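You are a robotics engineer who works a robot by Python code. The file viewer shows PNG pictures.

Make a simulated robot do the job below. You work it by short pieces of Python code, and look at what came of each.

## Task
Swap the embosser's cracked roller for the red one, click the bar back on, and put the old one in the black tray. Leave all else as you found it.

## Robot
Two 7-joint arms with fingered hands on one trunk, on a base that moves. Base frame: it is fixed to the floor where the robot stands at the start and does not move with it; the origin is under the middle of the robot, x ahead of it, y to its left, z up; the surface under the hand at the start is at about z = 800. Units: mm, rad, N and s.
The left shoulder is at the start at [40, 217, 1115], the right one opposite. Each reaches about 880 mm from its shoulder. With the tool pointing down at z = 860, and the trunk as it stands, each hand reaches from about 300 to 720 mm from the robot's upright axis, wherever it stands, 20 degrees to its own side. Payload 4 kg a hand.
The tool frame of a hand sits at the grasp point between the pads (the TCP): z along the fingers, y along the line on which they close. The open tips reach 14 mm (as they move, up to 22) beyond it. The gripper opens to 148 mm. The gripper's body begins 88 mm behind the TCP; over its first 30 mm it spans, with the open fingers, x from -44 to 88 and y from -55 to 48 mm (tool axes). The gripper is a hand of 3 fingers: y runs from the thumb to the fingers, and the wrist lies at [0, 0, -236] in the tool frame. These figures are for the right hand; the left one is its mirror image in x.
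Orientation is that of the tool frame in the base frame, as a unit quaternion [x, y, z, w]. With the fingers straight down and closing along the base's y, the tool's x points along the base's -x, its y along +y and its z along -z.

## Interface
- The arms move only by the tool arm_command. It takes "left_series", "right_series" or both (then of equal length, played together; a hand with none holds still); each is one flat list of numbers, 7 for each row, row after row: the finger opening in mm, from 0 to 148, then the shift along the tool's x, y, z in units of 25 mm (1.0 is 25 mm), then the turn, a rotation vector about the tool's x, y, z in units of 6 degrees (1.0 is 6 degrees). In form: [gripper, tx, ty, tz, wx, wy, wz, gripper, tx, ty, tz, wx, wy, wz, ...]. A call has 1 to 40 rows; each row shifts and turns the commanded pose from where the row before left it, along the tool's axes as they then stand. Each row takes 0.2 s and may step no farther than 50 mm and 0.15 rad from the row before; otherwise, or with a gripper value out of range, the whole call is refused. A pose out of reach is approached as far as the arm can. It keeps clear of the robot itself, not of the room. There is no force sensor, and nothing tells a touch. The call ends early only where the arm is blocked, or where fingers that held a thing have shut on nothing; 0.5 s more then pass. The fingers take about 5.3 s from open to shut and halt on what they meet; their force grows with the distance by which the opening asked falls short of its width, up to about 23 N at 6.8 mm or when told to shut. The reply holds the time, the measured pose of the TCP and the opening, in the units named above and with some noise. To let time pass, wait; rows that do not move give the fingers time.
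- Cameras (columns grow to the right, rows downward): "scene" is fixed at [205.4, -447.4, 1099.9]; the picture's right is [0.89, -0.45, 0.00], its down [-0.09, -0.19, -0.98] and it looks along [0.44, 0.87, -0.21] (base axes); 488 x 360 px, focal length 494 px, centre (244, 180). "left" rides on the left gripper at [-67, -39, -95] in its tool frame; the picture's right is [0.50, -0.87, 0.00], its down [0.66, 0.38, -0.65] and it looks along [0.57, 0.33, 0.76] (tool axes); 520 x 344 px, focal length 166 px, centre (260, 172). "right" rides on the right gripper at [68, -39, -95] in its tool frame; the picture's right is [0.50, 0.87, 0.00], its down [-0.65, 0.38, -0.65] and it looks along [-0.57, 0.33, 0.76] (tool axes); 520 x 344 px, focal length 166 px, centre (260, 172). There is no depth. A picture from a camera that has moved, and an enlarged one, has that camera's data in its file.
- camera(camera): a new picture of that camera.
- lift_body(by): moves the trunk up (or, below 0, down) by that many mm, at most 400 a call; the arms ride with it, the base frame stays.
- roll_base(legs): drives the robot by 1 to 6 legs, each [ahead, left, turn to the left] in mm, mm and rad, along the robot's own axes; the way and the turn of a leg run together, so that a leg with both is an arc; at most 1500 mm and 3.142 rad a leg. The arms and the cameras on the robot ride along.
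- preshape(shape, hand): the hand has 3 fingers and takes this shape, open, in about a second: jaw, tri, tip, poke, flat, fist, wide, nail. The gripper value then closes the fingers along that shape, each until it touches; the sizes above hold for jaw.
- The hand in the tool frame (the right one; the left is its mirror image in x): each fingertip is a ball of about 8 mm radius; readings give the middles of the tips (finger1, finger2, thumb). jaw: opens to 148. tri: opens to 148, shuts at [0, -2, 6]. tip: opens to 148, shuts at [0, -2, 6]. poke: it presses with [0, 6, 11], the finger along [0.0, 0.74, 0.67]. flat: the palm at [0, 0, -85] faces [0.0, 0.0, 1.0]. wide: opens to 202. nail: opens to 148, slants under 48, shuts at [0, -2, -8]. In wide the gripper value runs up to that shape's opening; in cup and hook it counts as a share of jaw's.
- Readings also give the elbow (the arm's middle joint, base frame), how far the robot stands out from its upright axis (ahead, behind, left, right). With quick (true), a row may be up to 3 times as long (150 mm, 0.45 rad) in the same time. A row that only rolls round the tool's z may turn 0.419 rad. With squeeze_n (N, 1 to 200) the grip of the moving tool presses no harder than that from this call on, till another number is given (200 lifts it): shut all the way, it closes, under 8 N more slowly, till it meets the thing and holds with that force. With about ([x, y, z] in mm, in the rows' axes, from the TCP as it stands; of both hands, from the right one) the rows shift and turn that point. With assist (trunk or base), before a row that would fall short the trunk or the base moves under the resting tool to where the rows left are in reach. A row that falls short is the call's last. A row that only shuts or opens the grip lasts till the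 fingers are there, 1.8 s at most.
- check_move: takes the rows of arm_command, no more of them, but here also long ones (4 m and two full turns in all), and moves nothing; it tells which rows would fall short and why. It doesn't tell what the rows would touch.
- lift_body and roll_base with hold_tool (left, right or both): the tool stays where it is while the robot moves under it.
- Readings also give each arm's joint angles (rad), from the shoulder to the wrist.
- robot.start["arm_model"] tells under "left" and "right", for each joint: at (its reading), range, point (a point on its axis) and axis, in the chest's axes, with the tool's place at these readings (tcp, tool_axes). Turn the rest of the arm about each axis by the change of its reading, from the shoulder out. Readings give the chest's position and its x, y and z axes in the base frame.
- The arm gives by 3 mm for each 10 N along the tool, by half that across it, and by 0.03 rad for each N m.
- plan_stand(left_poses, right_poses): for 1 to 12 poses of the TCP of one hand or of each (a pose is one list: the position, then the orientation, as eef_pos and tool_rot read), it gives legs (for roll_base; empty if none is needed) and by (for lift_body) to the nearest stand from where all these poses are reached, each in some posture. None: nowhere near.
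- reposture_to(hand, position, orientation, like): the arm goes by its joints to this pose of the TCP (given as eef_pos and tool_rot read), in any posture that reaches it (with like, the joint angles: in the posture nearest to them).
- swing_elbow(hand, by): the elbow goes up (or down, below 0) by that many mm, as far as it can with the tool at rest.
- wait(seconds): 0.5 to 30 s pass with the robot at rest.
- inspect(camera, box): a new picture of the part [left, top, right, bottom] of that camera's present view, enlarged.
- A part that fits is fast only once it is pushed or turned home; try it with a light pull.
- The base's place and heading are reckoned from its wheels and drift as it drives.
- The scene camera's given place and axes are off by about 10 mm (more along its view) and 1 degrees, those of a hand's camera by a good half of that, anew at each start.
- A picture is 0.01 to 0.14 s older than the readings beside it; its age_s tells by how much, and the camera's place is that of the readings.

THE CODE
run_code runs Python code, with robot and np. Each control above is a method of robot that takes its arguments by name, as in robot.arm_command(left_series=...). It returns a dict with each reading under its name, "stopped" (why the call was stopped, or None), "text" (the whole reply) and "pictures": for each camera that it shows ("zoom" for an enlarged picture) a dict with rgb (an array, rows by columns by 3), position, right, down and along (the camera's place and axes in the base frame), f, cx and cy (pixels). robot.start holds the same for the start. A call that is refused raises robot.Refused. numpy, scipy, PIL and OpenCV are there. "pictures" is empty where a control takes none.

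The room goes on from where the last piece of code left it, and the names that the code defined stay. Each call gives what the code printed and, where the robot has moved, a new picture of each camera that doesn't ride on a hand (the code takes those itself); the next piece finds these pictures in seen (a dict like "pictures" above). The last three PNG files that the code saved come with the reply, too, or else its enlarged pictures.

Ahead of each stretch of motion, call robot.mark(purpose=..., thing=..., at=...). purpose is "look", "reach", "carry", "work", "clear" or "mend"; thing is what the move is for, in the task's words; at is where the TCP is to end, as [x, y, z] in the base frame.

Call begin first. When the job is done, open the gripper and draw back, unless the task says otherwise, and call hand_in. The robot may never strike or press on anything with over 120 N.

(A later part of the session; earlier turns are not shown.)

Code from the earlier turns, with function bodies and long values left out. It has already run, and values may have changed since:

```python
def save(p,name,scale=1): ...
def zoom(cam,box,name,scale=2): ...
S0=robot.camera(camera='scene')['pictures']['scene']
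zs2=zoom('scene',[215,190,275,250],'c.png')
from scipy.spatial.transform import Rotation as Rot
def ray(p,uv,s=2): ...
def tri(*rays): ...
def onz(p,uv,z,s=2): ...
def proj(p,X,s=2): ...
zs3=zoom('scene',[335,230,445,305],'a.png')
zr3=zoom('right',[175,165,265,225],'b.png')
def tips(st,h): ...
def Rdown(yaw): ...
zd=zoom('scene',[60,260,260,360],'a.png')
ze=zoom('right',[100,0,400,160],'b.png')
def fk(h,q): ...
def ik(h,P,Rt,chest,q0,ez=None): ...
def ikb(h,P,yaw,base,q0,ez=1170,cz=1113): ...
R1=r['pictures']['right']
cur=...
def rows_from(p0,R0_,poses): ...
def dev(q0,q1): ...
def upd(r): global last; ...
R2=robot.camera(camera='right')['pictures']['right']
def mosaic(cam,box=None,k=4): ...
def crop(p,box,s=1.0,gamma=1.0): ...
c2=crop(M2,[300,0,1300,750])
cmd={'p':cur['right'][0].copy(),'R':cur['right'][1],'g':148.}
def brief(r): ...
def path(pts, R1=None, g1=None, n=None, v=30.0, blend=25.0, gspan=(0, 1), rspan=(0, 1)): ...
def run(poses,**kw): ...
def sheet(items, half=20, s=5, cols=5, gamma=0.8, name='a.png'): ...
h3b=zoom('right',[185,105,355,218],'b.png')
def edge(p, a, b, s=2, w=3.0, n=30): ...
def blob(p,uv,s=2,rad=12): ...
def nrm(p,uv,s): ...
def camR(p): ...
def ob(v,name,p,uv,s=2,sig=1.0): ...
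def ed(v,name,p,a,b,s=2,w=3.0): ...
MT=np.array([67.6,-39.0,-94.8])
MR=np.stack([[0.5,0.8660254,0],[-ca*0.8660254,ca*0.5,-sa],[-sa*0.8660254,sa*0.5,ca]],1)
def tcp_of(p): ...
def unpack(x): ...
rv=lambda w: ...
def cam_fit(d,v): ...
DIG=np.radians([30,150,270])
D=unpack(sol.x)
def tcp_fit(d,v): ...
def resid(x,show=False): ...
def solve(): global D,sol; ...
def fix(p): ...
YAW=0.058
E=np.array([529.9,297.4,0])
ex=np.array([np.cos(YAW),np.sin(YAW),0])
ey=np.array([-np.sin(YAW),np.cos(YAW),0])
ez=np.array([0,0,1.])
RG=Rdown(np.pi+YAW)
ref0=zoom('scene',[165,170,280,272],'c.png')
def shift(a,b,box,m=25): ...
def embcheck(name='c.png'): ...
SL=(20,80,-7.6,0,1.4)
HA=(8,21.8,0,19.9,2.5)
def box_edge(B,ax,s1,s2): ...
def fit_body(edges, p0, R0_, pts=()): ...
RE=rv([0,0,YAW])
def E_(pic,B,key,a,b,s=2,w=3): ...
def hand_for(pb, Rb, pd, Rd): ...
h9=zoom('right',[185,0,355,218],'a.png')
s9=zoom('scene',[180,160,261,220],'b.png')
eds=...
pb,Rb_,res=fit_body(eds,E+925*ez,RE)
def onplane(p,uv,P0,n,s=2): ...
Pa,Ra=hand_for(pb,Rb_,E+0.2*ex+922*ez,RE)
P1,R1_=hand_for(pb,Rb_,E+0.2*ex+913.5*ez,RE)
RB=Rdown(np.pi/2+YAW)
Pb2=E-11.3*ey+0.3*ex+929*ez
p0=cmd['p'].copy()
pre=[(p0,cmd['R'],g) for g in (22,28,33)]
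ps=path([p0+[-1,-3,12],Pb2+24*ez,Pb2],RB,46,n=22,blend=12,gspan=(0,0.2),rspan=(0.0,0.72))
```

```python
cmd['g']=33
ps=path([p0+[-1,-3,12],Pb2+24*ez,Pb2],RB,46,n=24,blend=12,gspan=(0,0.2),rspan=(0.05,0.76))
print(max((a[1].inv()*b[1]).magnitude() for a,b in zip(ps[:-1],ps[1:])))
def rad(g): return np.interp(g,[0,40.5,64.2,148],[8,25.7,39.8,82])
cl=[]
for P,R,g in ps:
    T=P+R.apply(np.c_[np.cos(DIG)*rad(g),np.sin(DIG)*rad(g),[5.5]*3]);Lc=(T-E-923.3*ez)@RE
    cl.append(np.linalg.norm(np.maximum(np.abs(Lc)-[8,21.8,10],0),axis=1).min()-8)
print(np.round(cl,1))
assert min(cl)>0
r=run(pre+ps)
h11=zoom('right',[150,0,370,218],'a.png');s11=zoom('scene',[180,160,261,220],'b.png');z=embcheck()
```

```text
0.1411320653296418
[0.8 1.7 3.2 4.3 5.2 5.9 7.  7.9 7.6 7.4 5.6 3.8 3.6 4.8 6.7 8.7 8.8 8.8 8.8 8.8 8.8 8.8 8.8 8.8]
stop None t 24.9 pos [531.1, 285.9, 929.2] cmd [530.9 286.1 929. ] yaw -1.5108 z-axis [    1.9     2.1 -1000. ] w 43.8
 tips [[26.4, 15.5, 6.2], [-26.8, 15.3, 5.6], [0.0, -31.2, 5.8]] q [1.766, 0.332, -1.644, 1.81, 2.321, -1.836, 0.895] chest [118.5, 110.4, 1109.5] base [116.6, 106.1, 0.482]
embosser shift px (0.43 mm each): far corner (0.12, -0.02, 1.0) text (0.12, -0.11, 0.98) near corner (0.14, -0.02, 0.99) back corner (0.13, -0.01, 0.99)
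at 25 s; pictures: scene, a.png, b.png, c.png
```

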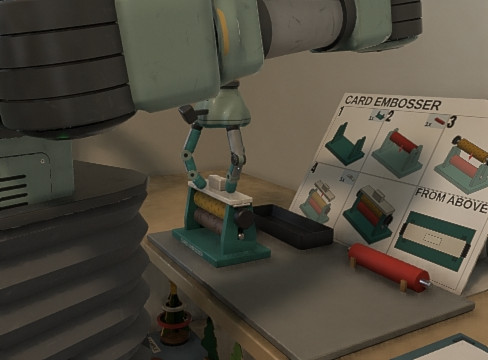

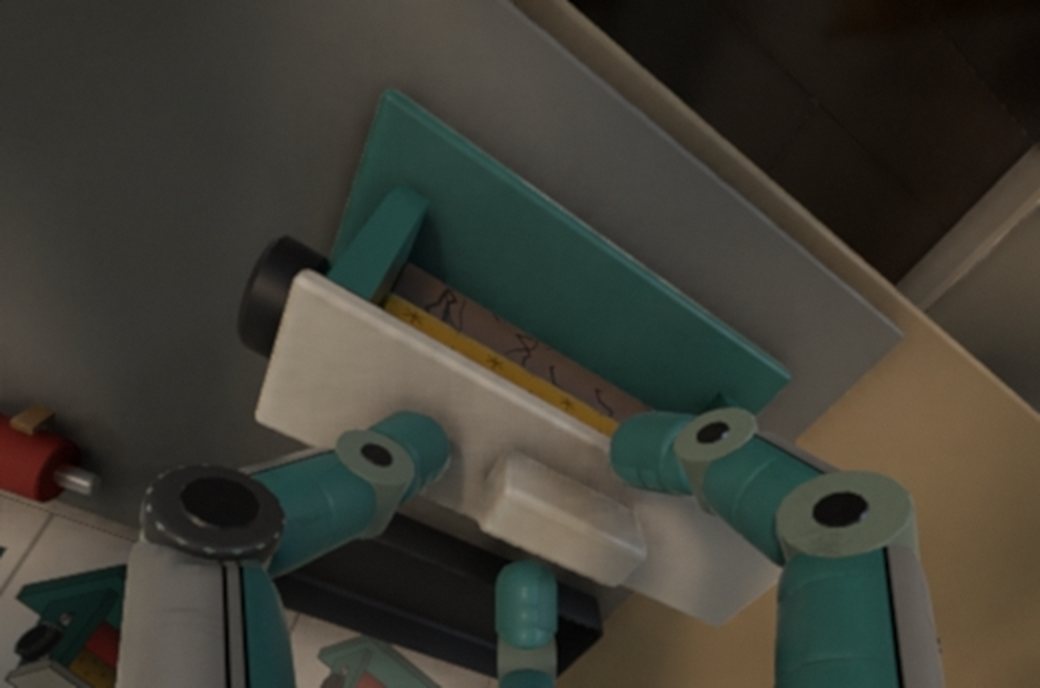

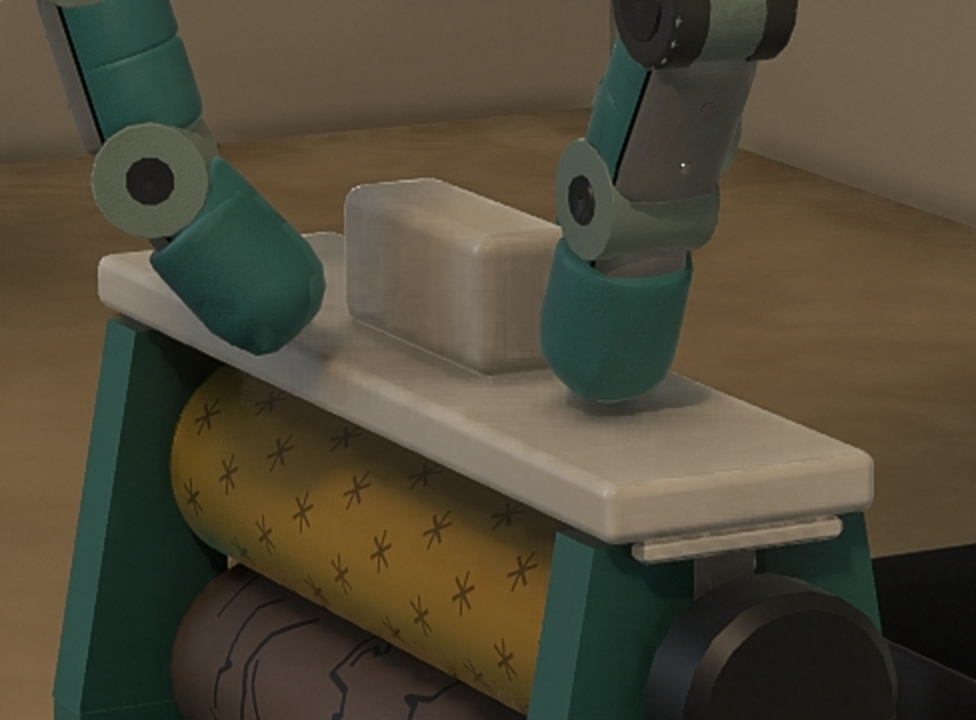

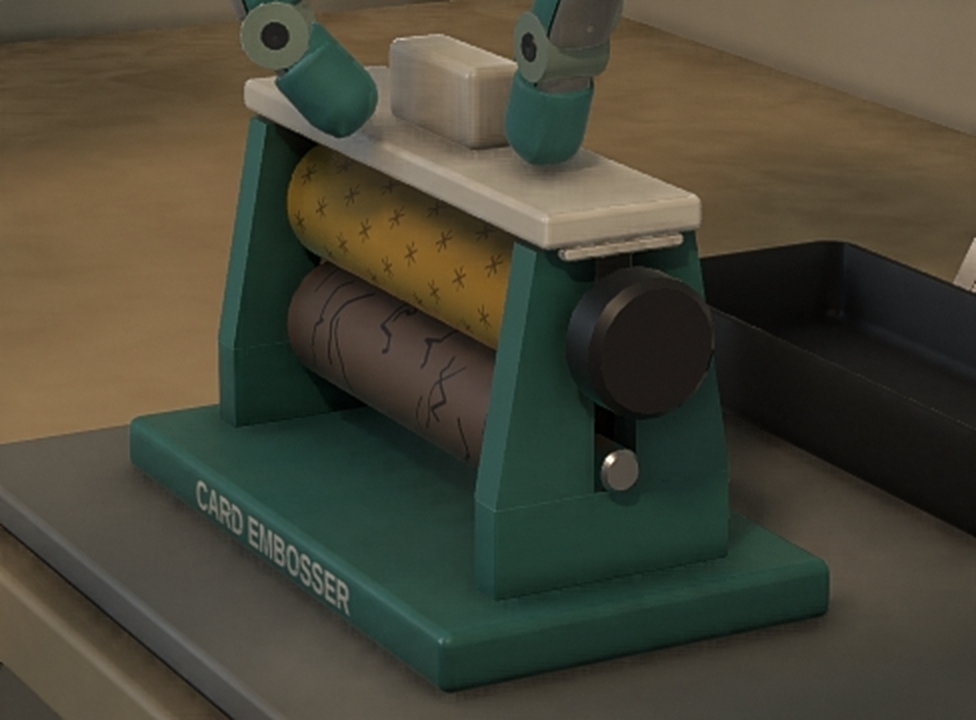

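```python
print('bar vs seated',shift(ref0,z,[255,95,355,135]),shift(ref0,z,[115,36,145,58]))
P=cmd['p']+[-0.7,0,-1.5]
r=run([(P,RB,38),(P,RB,30),(P,RB,0)],squeeze_n=9)
h12=zoom('right',[150,0,370,218],'a.png');s12=zoom('scene',[180,160,261,220],'b.png');z=embcheck()
```

```text
bar vs seated (-0.3, -2.07, 0.98) (-1.41, -2.1, 0.79)
stop None t 27.2 pos [530.3, 286.4, 928.7] cmd [530.2 286.1 927.5] yaw -1.5108 z-axis [   -0.1     2.  -1000. ] w 19.2
 tips [[12.5, 6.8, 5.7], [-16.0, 9.4, 5.4], [-0.4, -16.3, 5.4]] q [1.763, 0.33, -1.646, 1.81, 2.318, -1.834, 0.895] chest [118.4, 110.2, 1109.5] base [116.6, 106.1, 0.482]
embosser shift px (0.43 mm each): far corner (0.07, -0.14, 0.99) text (0.2, -0.35, 0.96) near corner (0.11, -0.23, 0.99) back corner (0.02, -0.15, 0.99)
at 27 s; pictures: scene, a.png, b.png, c.png
```

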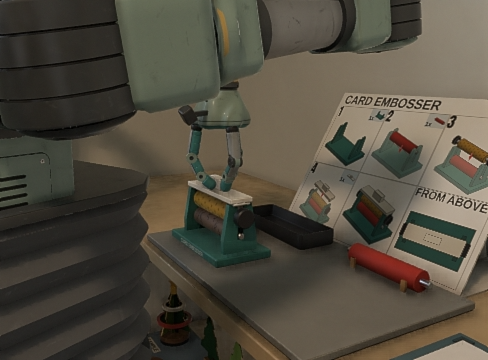

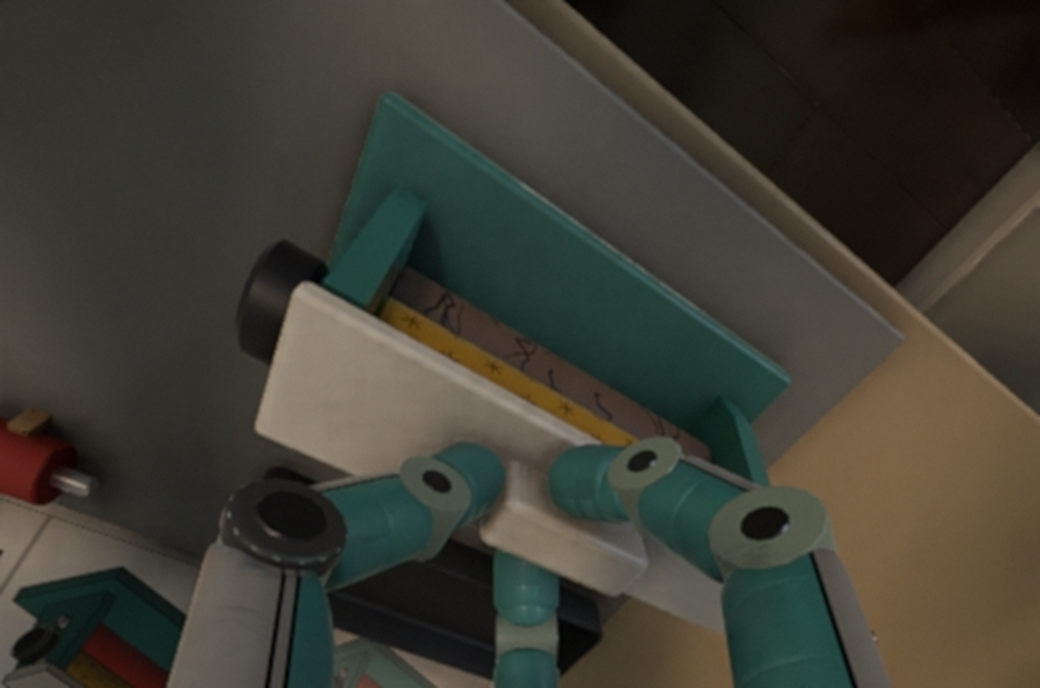

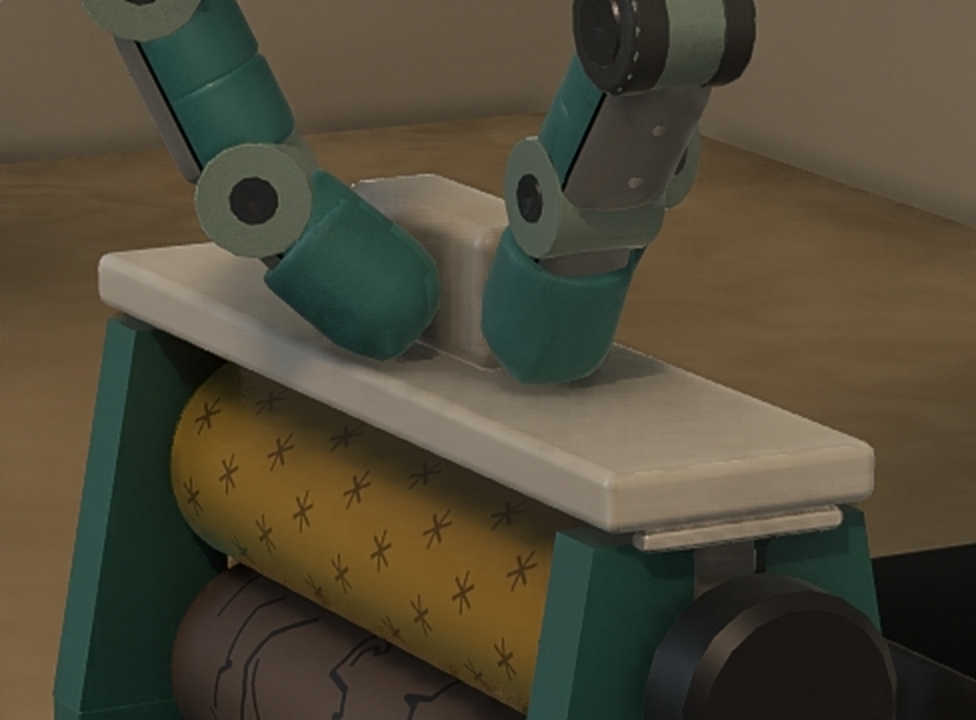

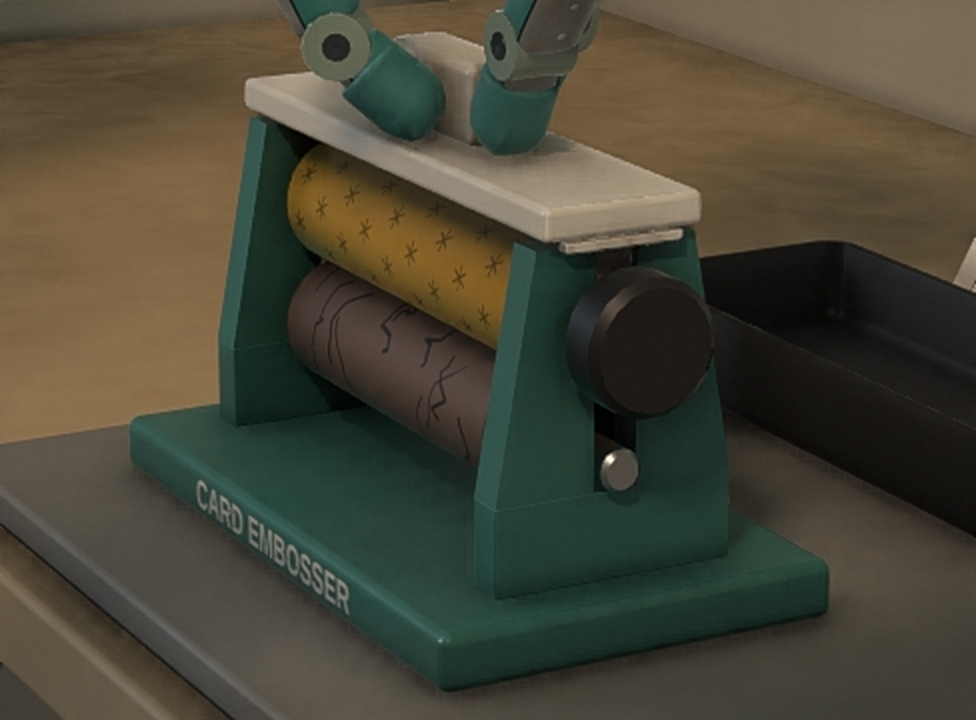

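```python
robot.mark(purpose='carry',thing='bar',at=list(cmd['p']+20*ez))
BAR_SEAT=(cmd['p'].copy(),dict(last))
r=run(path([cmd['p']+20*ez],n=5))
h13=zoom('right',[150,0,370,218],'a.png');s13=zoom('scene',[180,160,261,220],'b.png');z=embcheck()
print(shift(h12,h13,[125,135,180,225]),shift(h12,h13,[240,225,325,300]))
```

```text
stop None t 28.7 pos [527.5, 286.7, 948.5] cmd [530.2 286.1 947.5] yaw -1.5108 z-axis [   -0.1     2.  -1000. ] w 18.5
 tips [[12.9, 6.7, 5.3], [-15.2, 7.7, 3.6], [-0.4, -13.6, 5.1]] q [1.808, 0.328, -1.642, 1.799, 2.37, -1.848, 0.894] chest [118.5, 110.5, 1109.5] base [116.7, 106.1, 0.482]
embosser shift px (0.43 mm each): far corner (0.05, -0.19, 0.99) text (0.23, -0.43, 0.95) near corner (0.12, -0.32, 0.98) back corner (0.01, -0.2, 0.99)
(2.61, 2.82, 0.97) (0.67, 0.3, 0.95)
at 29 s; pictures: scene, a.png, b.png, c.png
```

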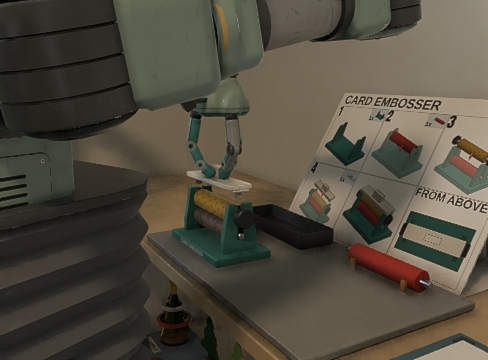

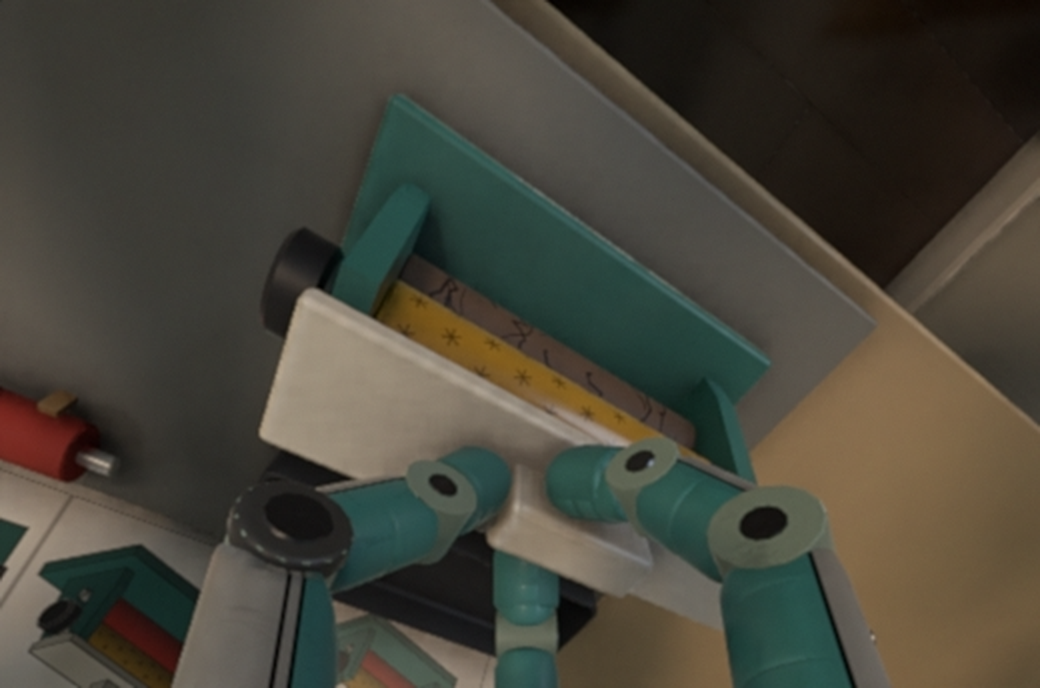

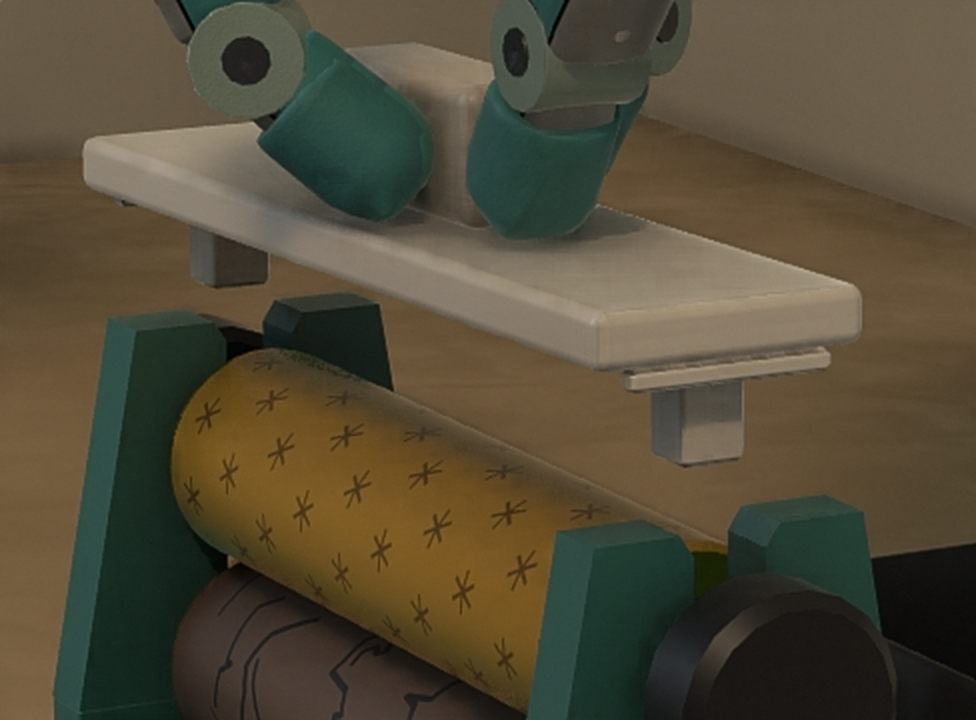

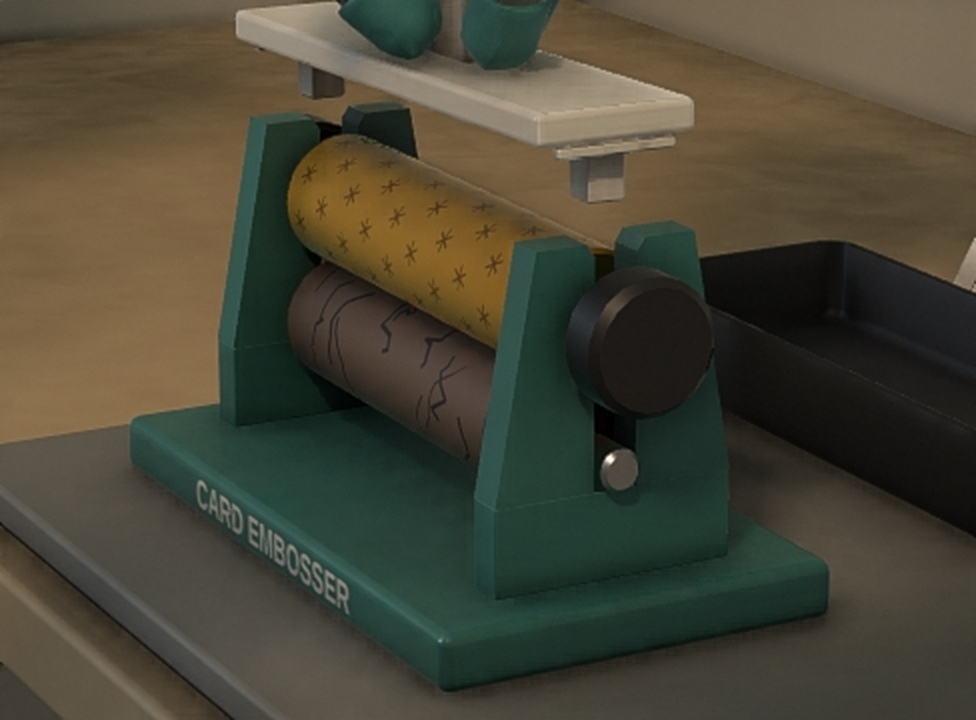

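```python
eds=[E_(h13,SL,('y',-1,-1),(325,293),(530,403)),E_(h13,SL,('x',-1,1),(297,303),(260,428)),E_(h13,SL,('y',1,1),(268,443),(350,477)),E_(h13,SL,('y',1,1),(635,597),(715,630)),
E_(s13,SL,('y',-1,-1),(140,208),(585,368)),E_(s13,SL,('y',1,1),(605,207),(850,280)),E_(s13,SL,('x',1,1),(95,137),(250,123)),E_(s13,SL,('z',1,-1),(862,295),(862,328)),E_(s13,SL,('z',-1,1),(82,148),(83,176))]
pb,Rb_,res=fit_body(eds,E+933*ez,RE);print(pb,RE.T@(pb-E),np.degrees(Rot.from_matrix(RE.T@Rb_).as_rotvec()),res)
print('tips in bar frame',(tips(last,'right')-pb)@Rb_)
print('tcp from cam',tcp_of(h11)[0],tcp_of(h12)[0],tcp_of(h13)[0])
for uv in ((682,466),(744,459)): print('tongue bottom',(onplane(s13,uv,pb-74.3*Rb_[:,1],Rb_[:,1])-pb)@Rb_)
print('mat corner',*tri(ray(fix(c2),(913,428),1),ray(fix(h11),(903,337)),ray(fix(h13),(874,323)),ray(fix(zd),(425,104)),ray(fix(h3b),(478,423))))
for h,a,b in ((h11,(389,88),(790,376)),(h12,(389,92),(790,380)),(h13,(397,93),(771,361))): print(onz(fix(h),a,814),onz(fix(h),b,820))
def fixv(p,v):
    q=dict(p);o,R=cam_fit(D,v);q['position']=o;q['right'],q['down'],q['along']=R[:,0],R[:,1],R[:,2];return q
a_,b_=fix(zs3),fixv(zr3,'h0')
print('red near axle end',*tri(ray(a_,(851,523)),ray(b_,(117,197))))
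print('red far axle end',*tri(ray(a_,(128,203)),ray(b_,(831,418)),ray(fix(h13),(112,465)),ray(fix(R2),(97,84))))
print('peg near foot',*tri(ray(a_,(616,584)),ray(b_,(283,121))))
print('peg far foot',*tri(ray(a_,(165,367)),ray(b_,(731,272))))
print('mat near corner',*tri(ray(fix(S0),(474,304),1),ray(fixv(ze,'h0'),(236,631)),ray(fixv(R1,'h1'),(217,232))))
```

```text
[529.36 300.89 931.78] [ -0.33   3.51 931.78] [-1.79  1.15 -0.15] [-0.22 -0.38  0.01  0.11 -0.21 -0.13  0.01  0.04  0.38 -0.16  0.04 -0.13 -0.11  0.33 -0.12 -0.04  0.05 -0.02]
tips in bar frame [[-15.8   -7.76  10.88]
 [ 12.25  -6.7   13.19]
 [ -2.41 -28.    10.68]]
tcp from cam [530.12 286.11 930.4 ] [529.92 286.35 927.16] [529.3  286.87 946.87]
tongue bottom [ -3.82 -74.3  -22.55]
tongue bottom [  5.3  -74.3  -22.51]
mat corner [439.94 413.59 812.68] [0.5, 0.6, 1.6, 0.7, 0.4]
[486.67 205.21 814.  ] [476.39 384.51 820.  ]
[487.09 206.54 814.  ] [477.4  384.15 820.  ]
[487.1  206.33 814.  ] [476.87 383.92 820.  ]
red near axle end [701.83  -4.66 827.95] [0.2, 0.2]
red far axle end [690.65 151.51 828.32] [1.0, 0.8, 0.1, 1.1]
peg near foot [679.72  18.63 813.07] [0.3, 0.3]
peg far foot [674.37 117.94 812.72] [0.3, 0.3]
mat near corner [741.36 -41.39 810.45] [0.7, 1.0, 0.4]
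at 29 s; pictures: none, as the robot has not moved
```

```python
ZM=812.4
BARSPOT=np.array([512,98,ZM+22.5])
P1,R1_=hand_for(pb,Rb_,BARSPOT+0.3*ez,RE);print(P1)
robot.mark(purpose='carry',thing='bar',at=list(P1))
p0=cmd['p'].copy()
ps=path([p0+[0,-4,16],[P1[0],P1[1],p0[2]+16],P1],R1_,n=20,blend=35,rspan=(0.1,0.8))
r=run(ps)
h14=zoom('right',[150,0,370,218],'a.png');s14=zoom('scene',[215,240,335,330],'b.png')
print(shift(h13,h14,[125,135,180,225]),shift(h13,h14,[240,225,325,300]))
```

```text
[512.55  82.75 850.45]
stop None t 33.6 pos [512.6, 82.4, 850.3] cmd [512.5  82.7 850.5] yaw -1.5105 z-axis [  17.    32.5 -999.3] w 17.7
 tips [[12.9, 6.7, 5.3], [-15.0, 9.0, 5.3], [-0.4, -13.6, 5.1]] q [1.576, 0.908, -1.677, 2.429, 2.018, -1.782, 0.93] chest [117.1, 107.3, 1111.1] base [116.6, 106.1, 0.482]
(-0.5, 1.6, 0.93) (1.45, 1.26, 0.65)
at 34 s; pictures: scene, a.png, b.png
```

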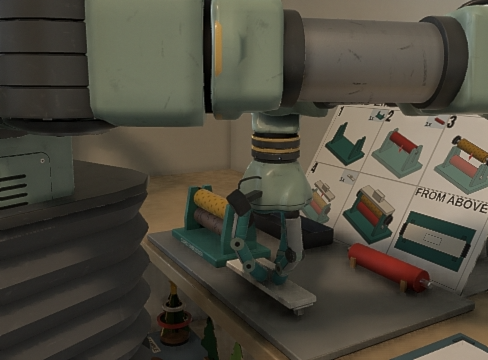

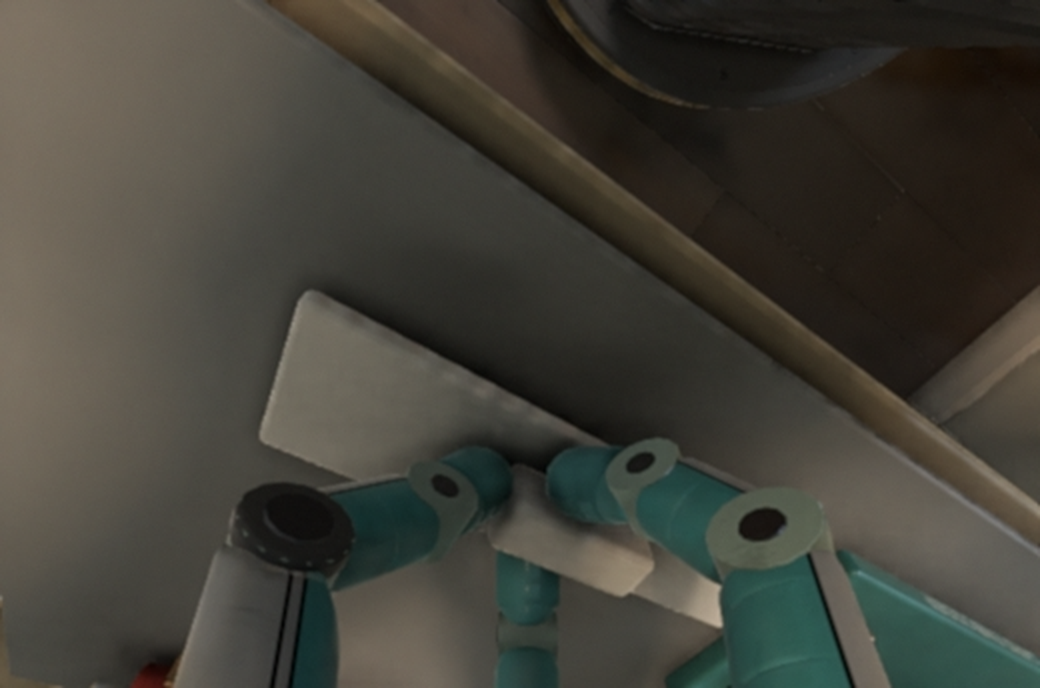

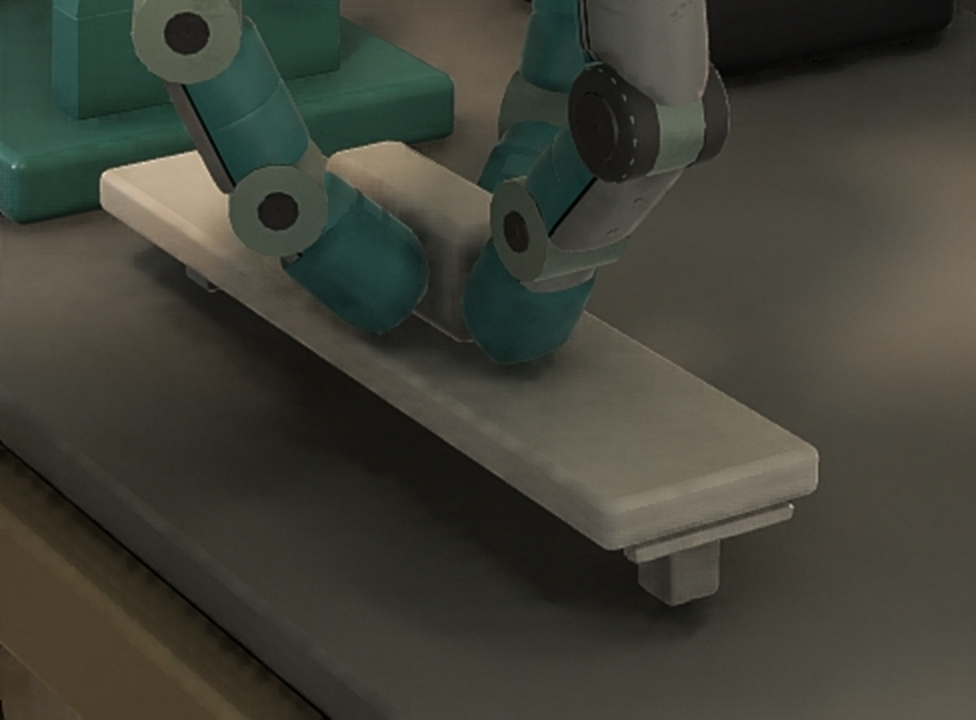

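```python
def best_tcp(p):
    t,Rt=tcp_of(p)
    return 0.5*cmd['p']+0.25*t+0.25*cur['right'][0],Rot.concatenate([cmd['R'],cmd['R'],Rot.from_matrix(Rt),cur['right'][1]]).mean().as_matrix()
def fix(p):
    q=dict(p)
    if np.linalg.norm(np.array(p['position'])-S0['position'])<1: o,R=cam_fit(D,'S')
    else:
        t,Rt=p['best'] if 'best' in p else tcp_of(p);o,R=t+Rt@(MT+D['HE'][:3]),Rt@rv(D['HE'][3:])@MR
    q['position']=o;q['right'],q['down'],q['along']=R[:,0],R[:,1],R[:,2];return q
def zoom(cam,box,name=None,scale=2,gamma=0.8):
    z=dict(robot.inspect(camera=cam,box=box)['pictures']['zoom'])
    if cam=='right': z['best']=best_tcp(z)
    if name: save({'rgb':255*(z['rgb']/255.)**gamma},name,scale)
    return z
h14=dict(h14);h14['best']=best_tcp(h14)
eds=[E_(h14,SL,('y',-1,-1),(325,293),(590,435)),E_(h14,SL,('x',-1,1),(297,303),(260,430)),E_(h14,SL,('y',1,1),(268,446),(345,478)),E_(h14,SL,('y',1,1),(640,597),(712,628)),
E_(s14,SL,('y',-1,-1),(230,296),(600,545)),E_(s14,SL,('y',1,1),(600,316),(808,444)),E_(s14,SL,('x',1,1),(110,169),(190,151)),E_(s14,SL,('z',1,-1),(819,458),(819,485)),E_(s14,SL,('z',-1,1),(100,178),(100,203))]
pb,Rb_,res=fit_body(eds,BARSPOT,RE);print(pb,np.degrees(Rot.from_matrix(RE.T@Rb_).as_rotvec()),res)
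for s_ in (-70,70): print('tongue',pb+Rb_@[0,s_,-22.5])
```

```text
[512.58  97.49 836.06] [-1.09  0.7  -0.53] [-0.38 -0.1   0.1  -0.02 -0.09 -0.08 -0.07 -0.32  0.07  0.18  0.2   0.01 -0.1   0.35 -0.14 -0.09 -0.13 -0.14]
tongue [515.74  27.15 814.9 ]
tongue [508.91 166.95 812.23]
at 34 s; pictures: none, as the robot has not moved
```

```python
P1,R1_=hand_for(pb,Rb_,np.array([pb[0],pb[1],ZM+22.0]),rv([0,0,YAW-0.009]))
r=run(path([P1],R1_,n=3))
s15=zoom('scene',[215,240,335,330],'a.png')
robot.mark(purpose='clear',thing='bar',at=list(P1))
r=run([(cmd['p'],cmd['R'],g) for g in (21,24,28,33,39,44)])
h16=zoom('right',[150,0,370,218],'c.png');s16=zoom('scene',[215,240,335,330],'b.png')
```

```text
stop None t 34.8 pos [513.5, 82.9, 850.3] cmd [512.4  82.5 848.5] yaw -1.5100 z-axis [  26.4   54.8 -998.1] w 18.5
 tips [[12.9, 6.7, 5.3], [-15.1, 8.5, 3.9], [0.0, -12.5, 4.6]] q [1.566, 0.918, -1.669, 2.44, 1.99, -1.773, 0.929] chest [117.0, 107.4, 1111.1] base [116.7, 106.1, 0.482]
stop None t 37.1 pos [512.2, 82.7, 850.6] cmd [512.4  82.5 848.5] yaw -1.5120 z-axis [  26.5   52.8 -998.3] w 45.9
 tips [[26.0, 15.1, 5.8], [-25.1, 15.2, 7.0], [-0.3, -31.6, 6.2]] q [1.569, 0.918, -1.669, 2.442, 1.993, -1.775, 0.932] chest [116.7, 107.5, 1111.1] base [116.6, 106.1, 0.482]
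at 37 s; pictures: scene, a.png, c.png, b.png
```

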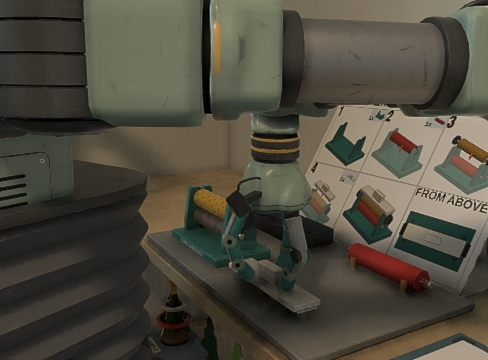

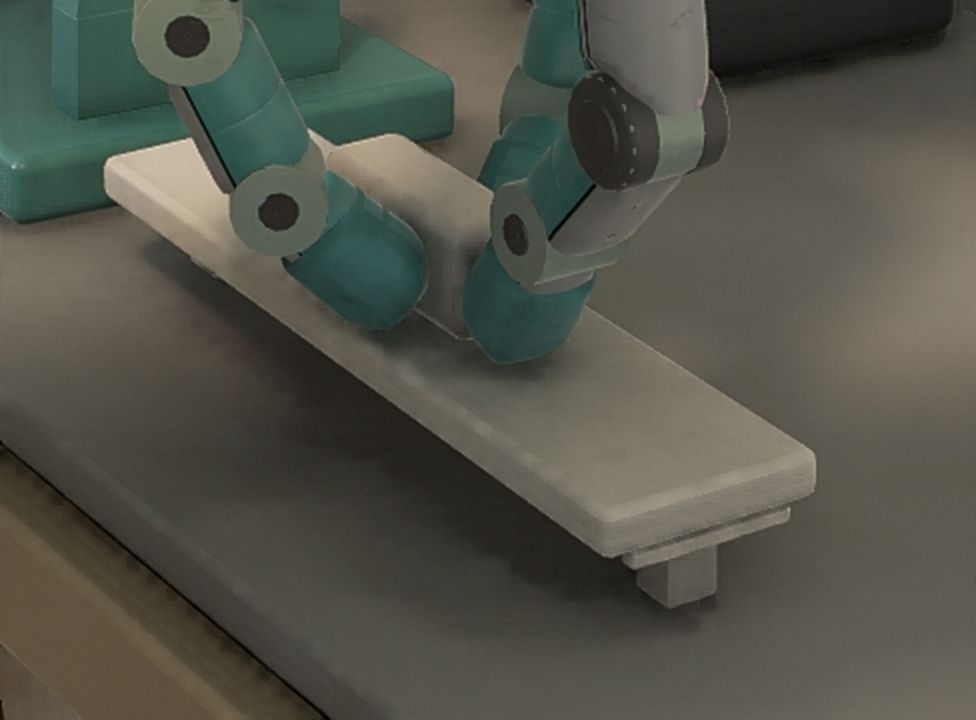

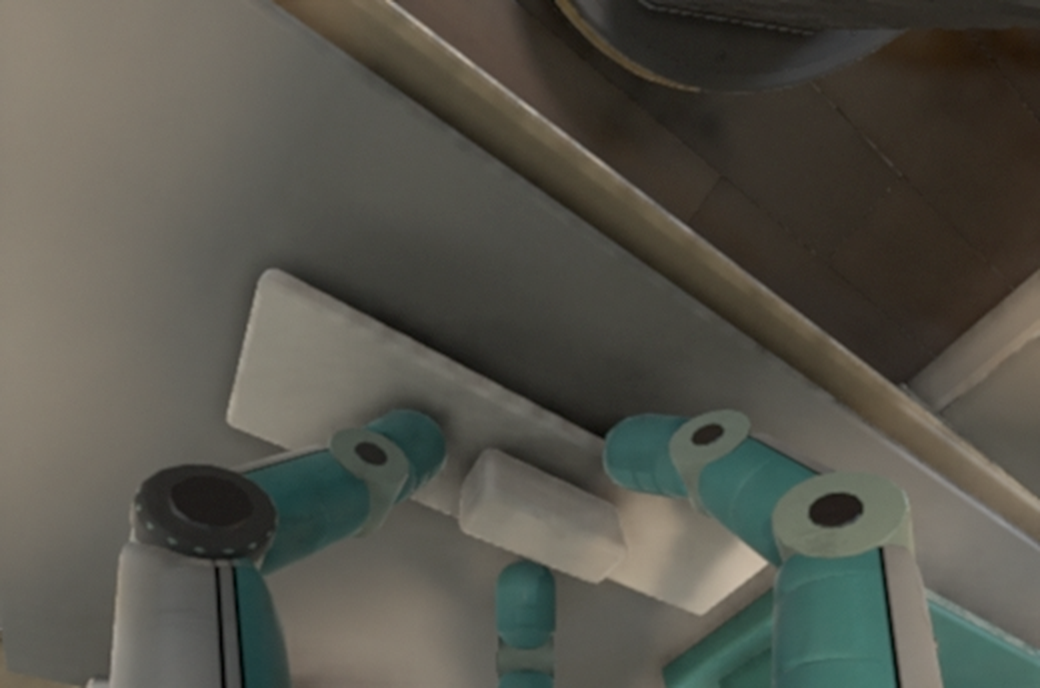

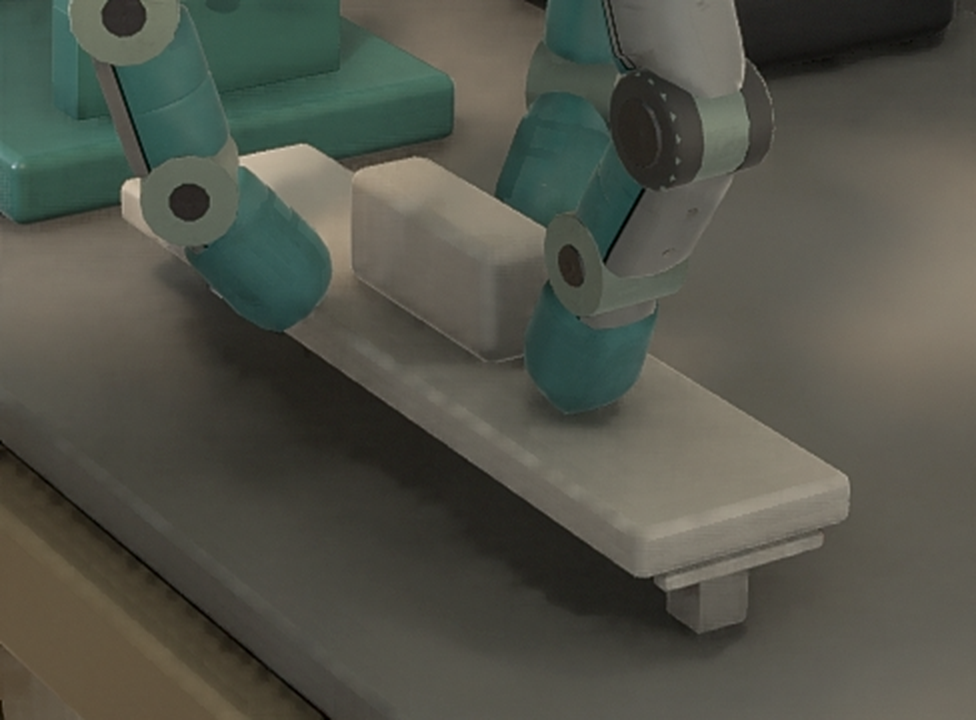

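```python
E=E+0.4*ex
Py=E-7.7*ex+886.2*ez
robot.mark(purpose='reach',thing='yellow roller',at=list(Py))
p0=cmd['p'].copy()
ps=path([[p0[0],p0[1],945],[Py[0],Py[1],950],Py],RG,66,n=24,blend=38,gspan=(0.25,0.7),rspan=(0.06,0.86))
print(max((a[1].inv()*b[1]).magnitude() for a,b in zip(ps[:-1],ps[1:])))
r=run(ps)
h17=zoom('right',[170,0,370,218],'a.png');s17=zoom('scene',[175,170,270,240],'b.png');sbar=zoom('scene',[215,240,335,330],'c.png')
```

```text
0.12228411435317105
stop None t 43.0 pos [522.0, 296.4, 887.8] cmd [522.6 297.  886.2] yaw 0.0552 z-axis [    4.3    -1.3 -1000. ] w 65.6
 tips [[35.0, 20.4, 6.0], [-35.3, 21.0, 5.5], [0.6, -40.2, 6.2]] q [1.47, 0.288, -1.389, 1.81, 2.26, -2.168, -0.452] chest [116.7, 108.7, 1110.7] base [116.7, 106.1, 0.482]
at 43 s; pictures: scene, a.png, b.png, c.png
```

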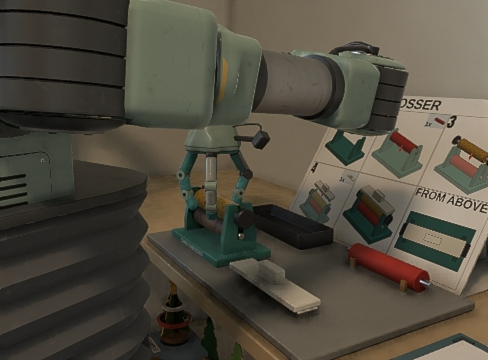

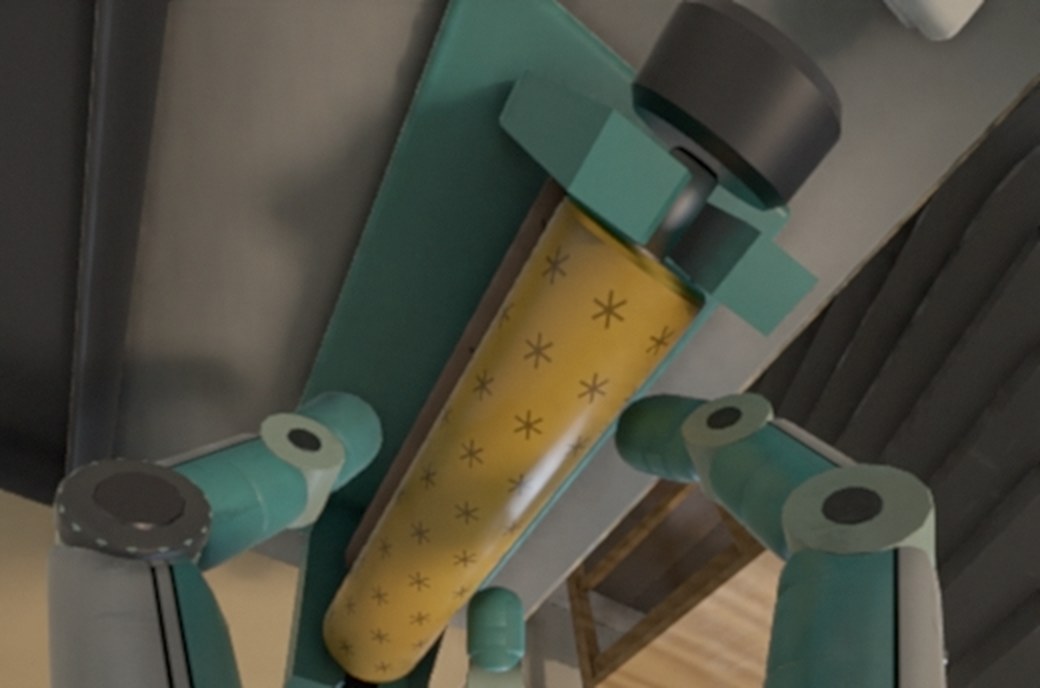

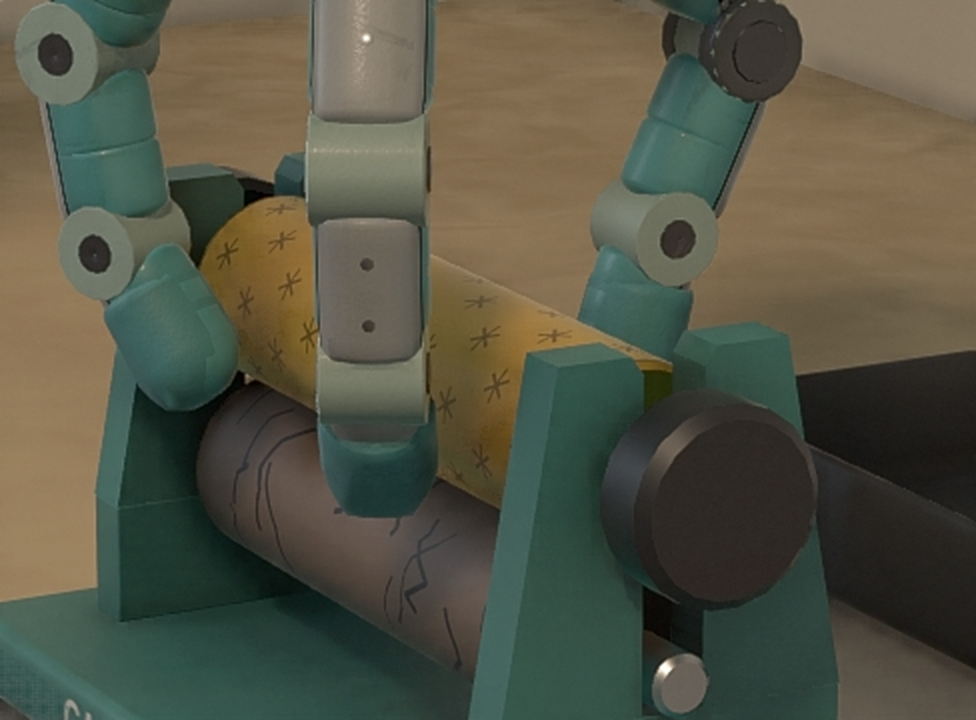

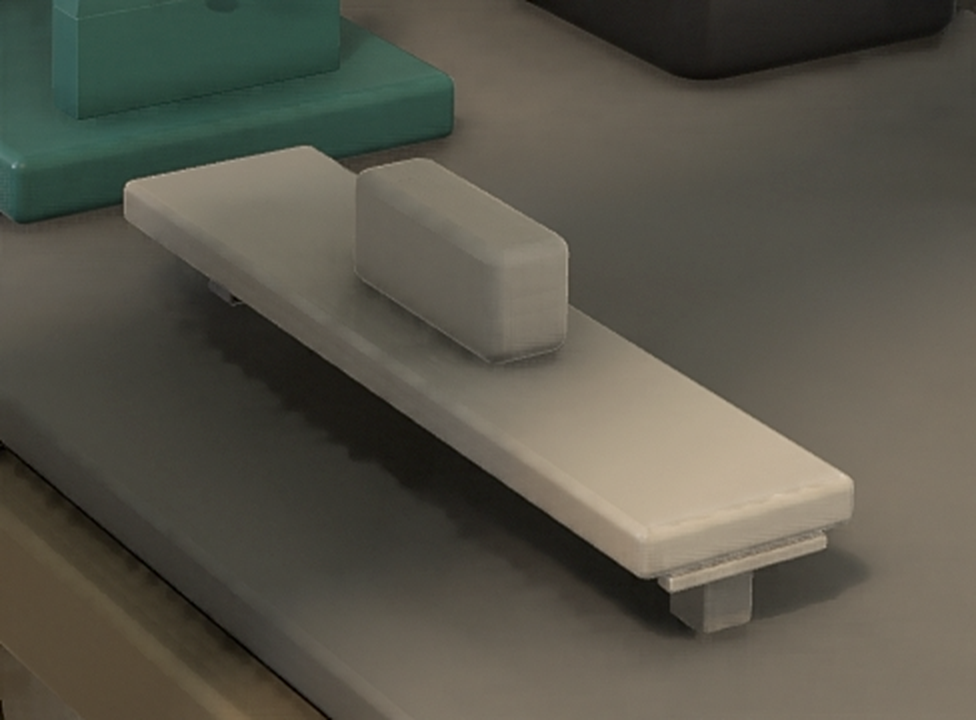

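```python
def cap_local(dig,side,dr=0):
    a=DIG[dig];er=np.array([np.cos(a),np.sin(a),0]);et=np.array([-np.sin(a),np.cos(a),0]);c=D['cap3t' if dig==2 else 'cap3']
    return er*(c[0]+dr)+et*side*8.2+[0,0,c[1]]
for (dg,sd_),uv in (((2,1),(678,238)),((1,-1),(94,253))):
    X=cmd['p']+cmd['R'].apply(cap_local(dg,sd_,0.7));print((blob(s17,uv,2,13)-proj(fix(s17),X))/2*np.linalg.norm(X-S0['position'])/s17['f'])
print(tcp_of(h17)[0])
# cheek top corners from both cameras
for nm,a,b in (('near cheek: front inner',(531,352),(768,335)),('front outer',(555,365),(819,281)),('back outer',(790,335),(613,108)),('back inner',(759,323),(567,190))):
    X,e=tri(ray(fix(s17),a),ray(fix(h17),b));print(nm,RE.T@(X-E),e)
def cyl_edge(pic,a,b,rr,side,s=2,w=3): return (fix(pic),(np.zeros(3),np.array([0,1.,0]),rr,-np.array(side,float)),edge(pic,a,b,s,w),s)
for rr in (15,15.5,16):
    eds=[cyl_edge(h17,(560,205),(335,600),rr,(1,0,0)),cyl_edge(h17,(695,315),(420,660),rr,(-1,0,0)),cyl_edge(s17,(440,259),(580,318),rr,(0,0,1)),cyl_edge(s13,(250,568),(520,708),rr,(0,0,-1))]
    p_,R_,res=fit_body(eds,E+883.5*ez,RE);print(rr,RE.T@(p_-E),np.degrees(Rot.from_matrix(RE.T@R_).as_rotvec()),res)
```

```text
[-1.01 -1.75]
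[-1.18 -1.58]
[521.22 298.52 887.72]
near cheek: front inner [-19.12 -65.67 903.38] [0.3, 0.3]
front outer [-19.62 -74.83 903.42] [0.7, 0.7]
back outer [ 20.26 -75.1  903.43] [0.2, 0.2]
back inner [ 20.31 -65.36 903.13] [0.0, 0.0]
15 [  0.3   -0.   883.44] [-0.82 -0.    0.66] [0.75 1.76 0.56 0.61 0.98 0.1  0.42 1.94]
15.5 [  0.47   0.04 883.13] [-0.26  0.    0.3 ] [0.31 0.79 0.26 0.48 0.49 0.15 0.35 0.9 ]
16 [  0.5   -0.   882.93] [0.11 0.   0.12] [-0.12  0.11 -0.12  0.1   0.04  0.04  0.07  0.01]
at 43 s; pictures: none, as the robot has not moved
```

```python
cmd['p']=cmd['p']+[-0.8,0.4,1.6];E=E+0.4*ex
Py=E-7.7*ex+885.6*ez
r=run([((cmd['p']+Py)/2,RG,60),(Py,RG,54),(Py,RG,0)],squeeze_n=7)
h18=zoom('right',[170,0,370,218],'a.png');s18=zoom('scene',[175,170,270,240],'b.png');z=embcheck()
```

```text
stop None t 46.5 pos [521.4, 297.8, 882.2] cmd [523.  297.  885.6] yaw 0.0552 z-axis [   -4.1    -4.4 -1000. ] w 20.7
 tips [[5.9, 9.1, 8.4], [-7.8, 10.0, 6.8], [0.0, -30.0, 5.6]] q [1.461, 0.284, -1.389, 1.801, 2.257, -2.164, -0.463] chest [115.8, 109.2, 1111.5] base [116.6, 106.1, 0.482]
embosser shift px (0.43 mm each): far corner (0.85, -0.15, 0.99) text (0.9, -0.04, 0.97) near corner (0.64, -0.21, 0.98) back corner (0.55, -0.22, 0.98)
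at 47 s; pictures: scene, a.png, b.png, c.png
```

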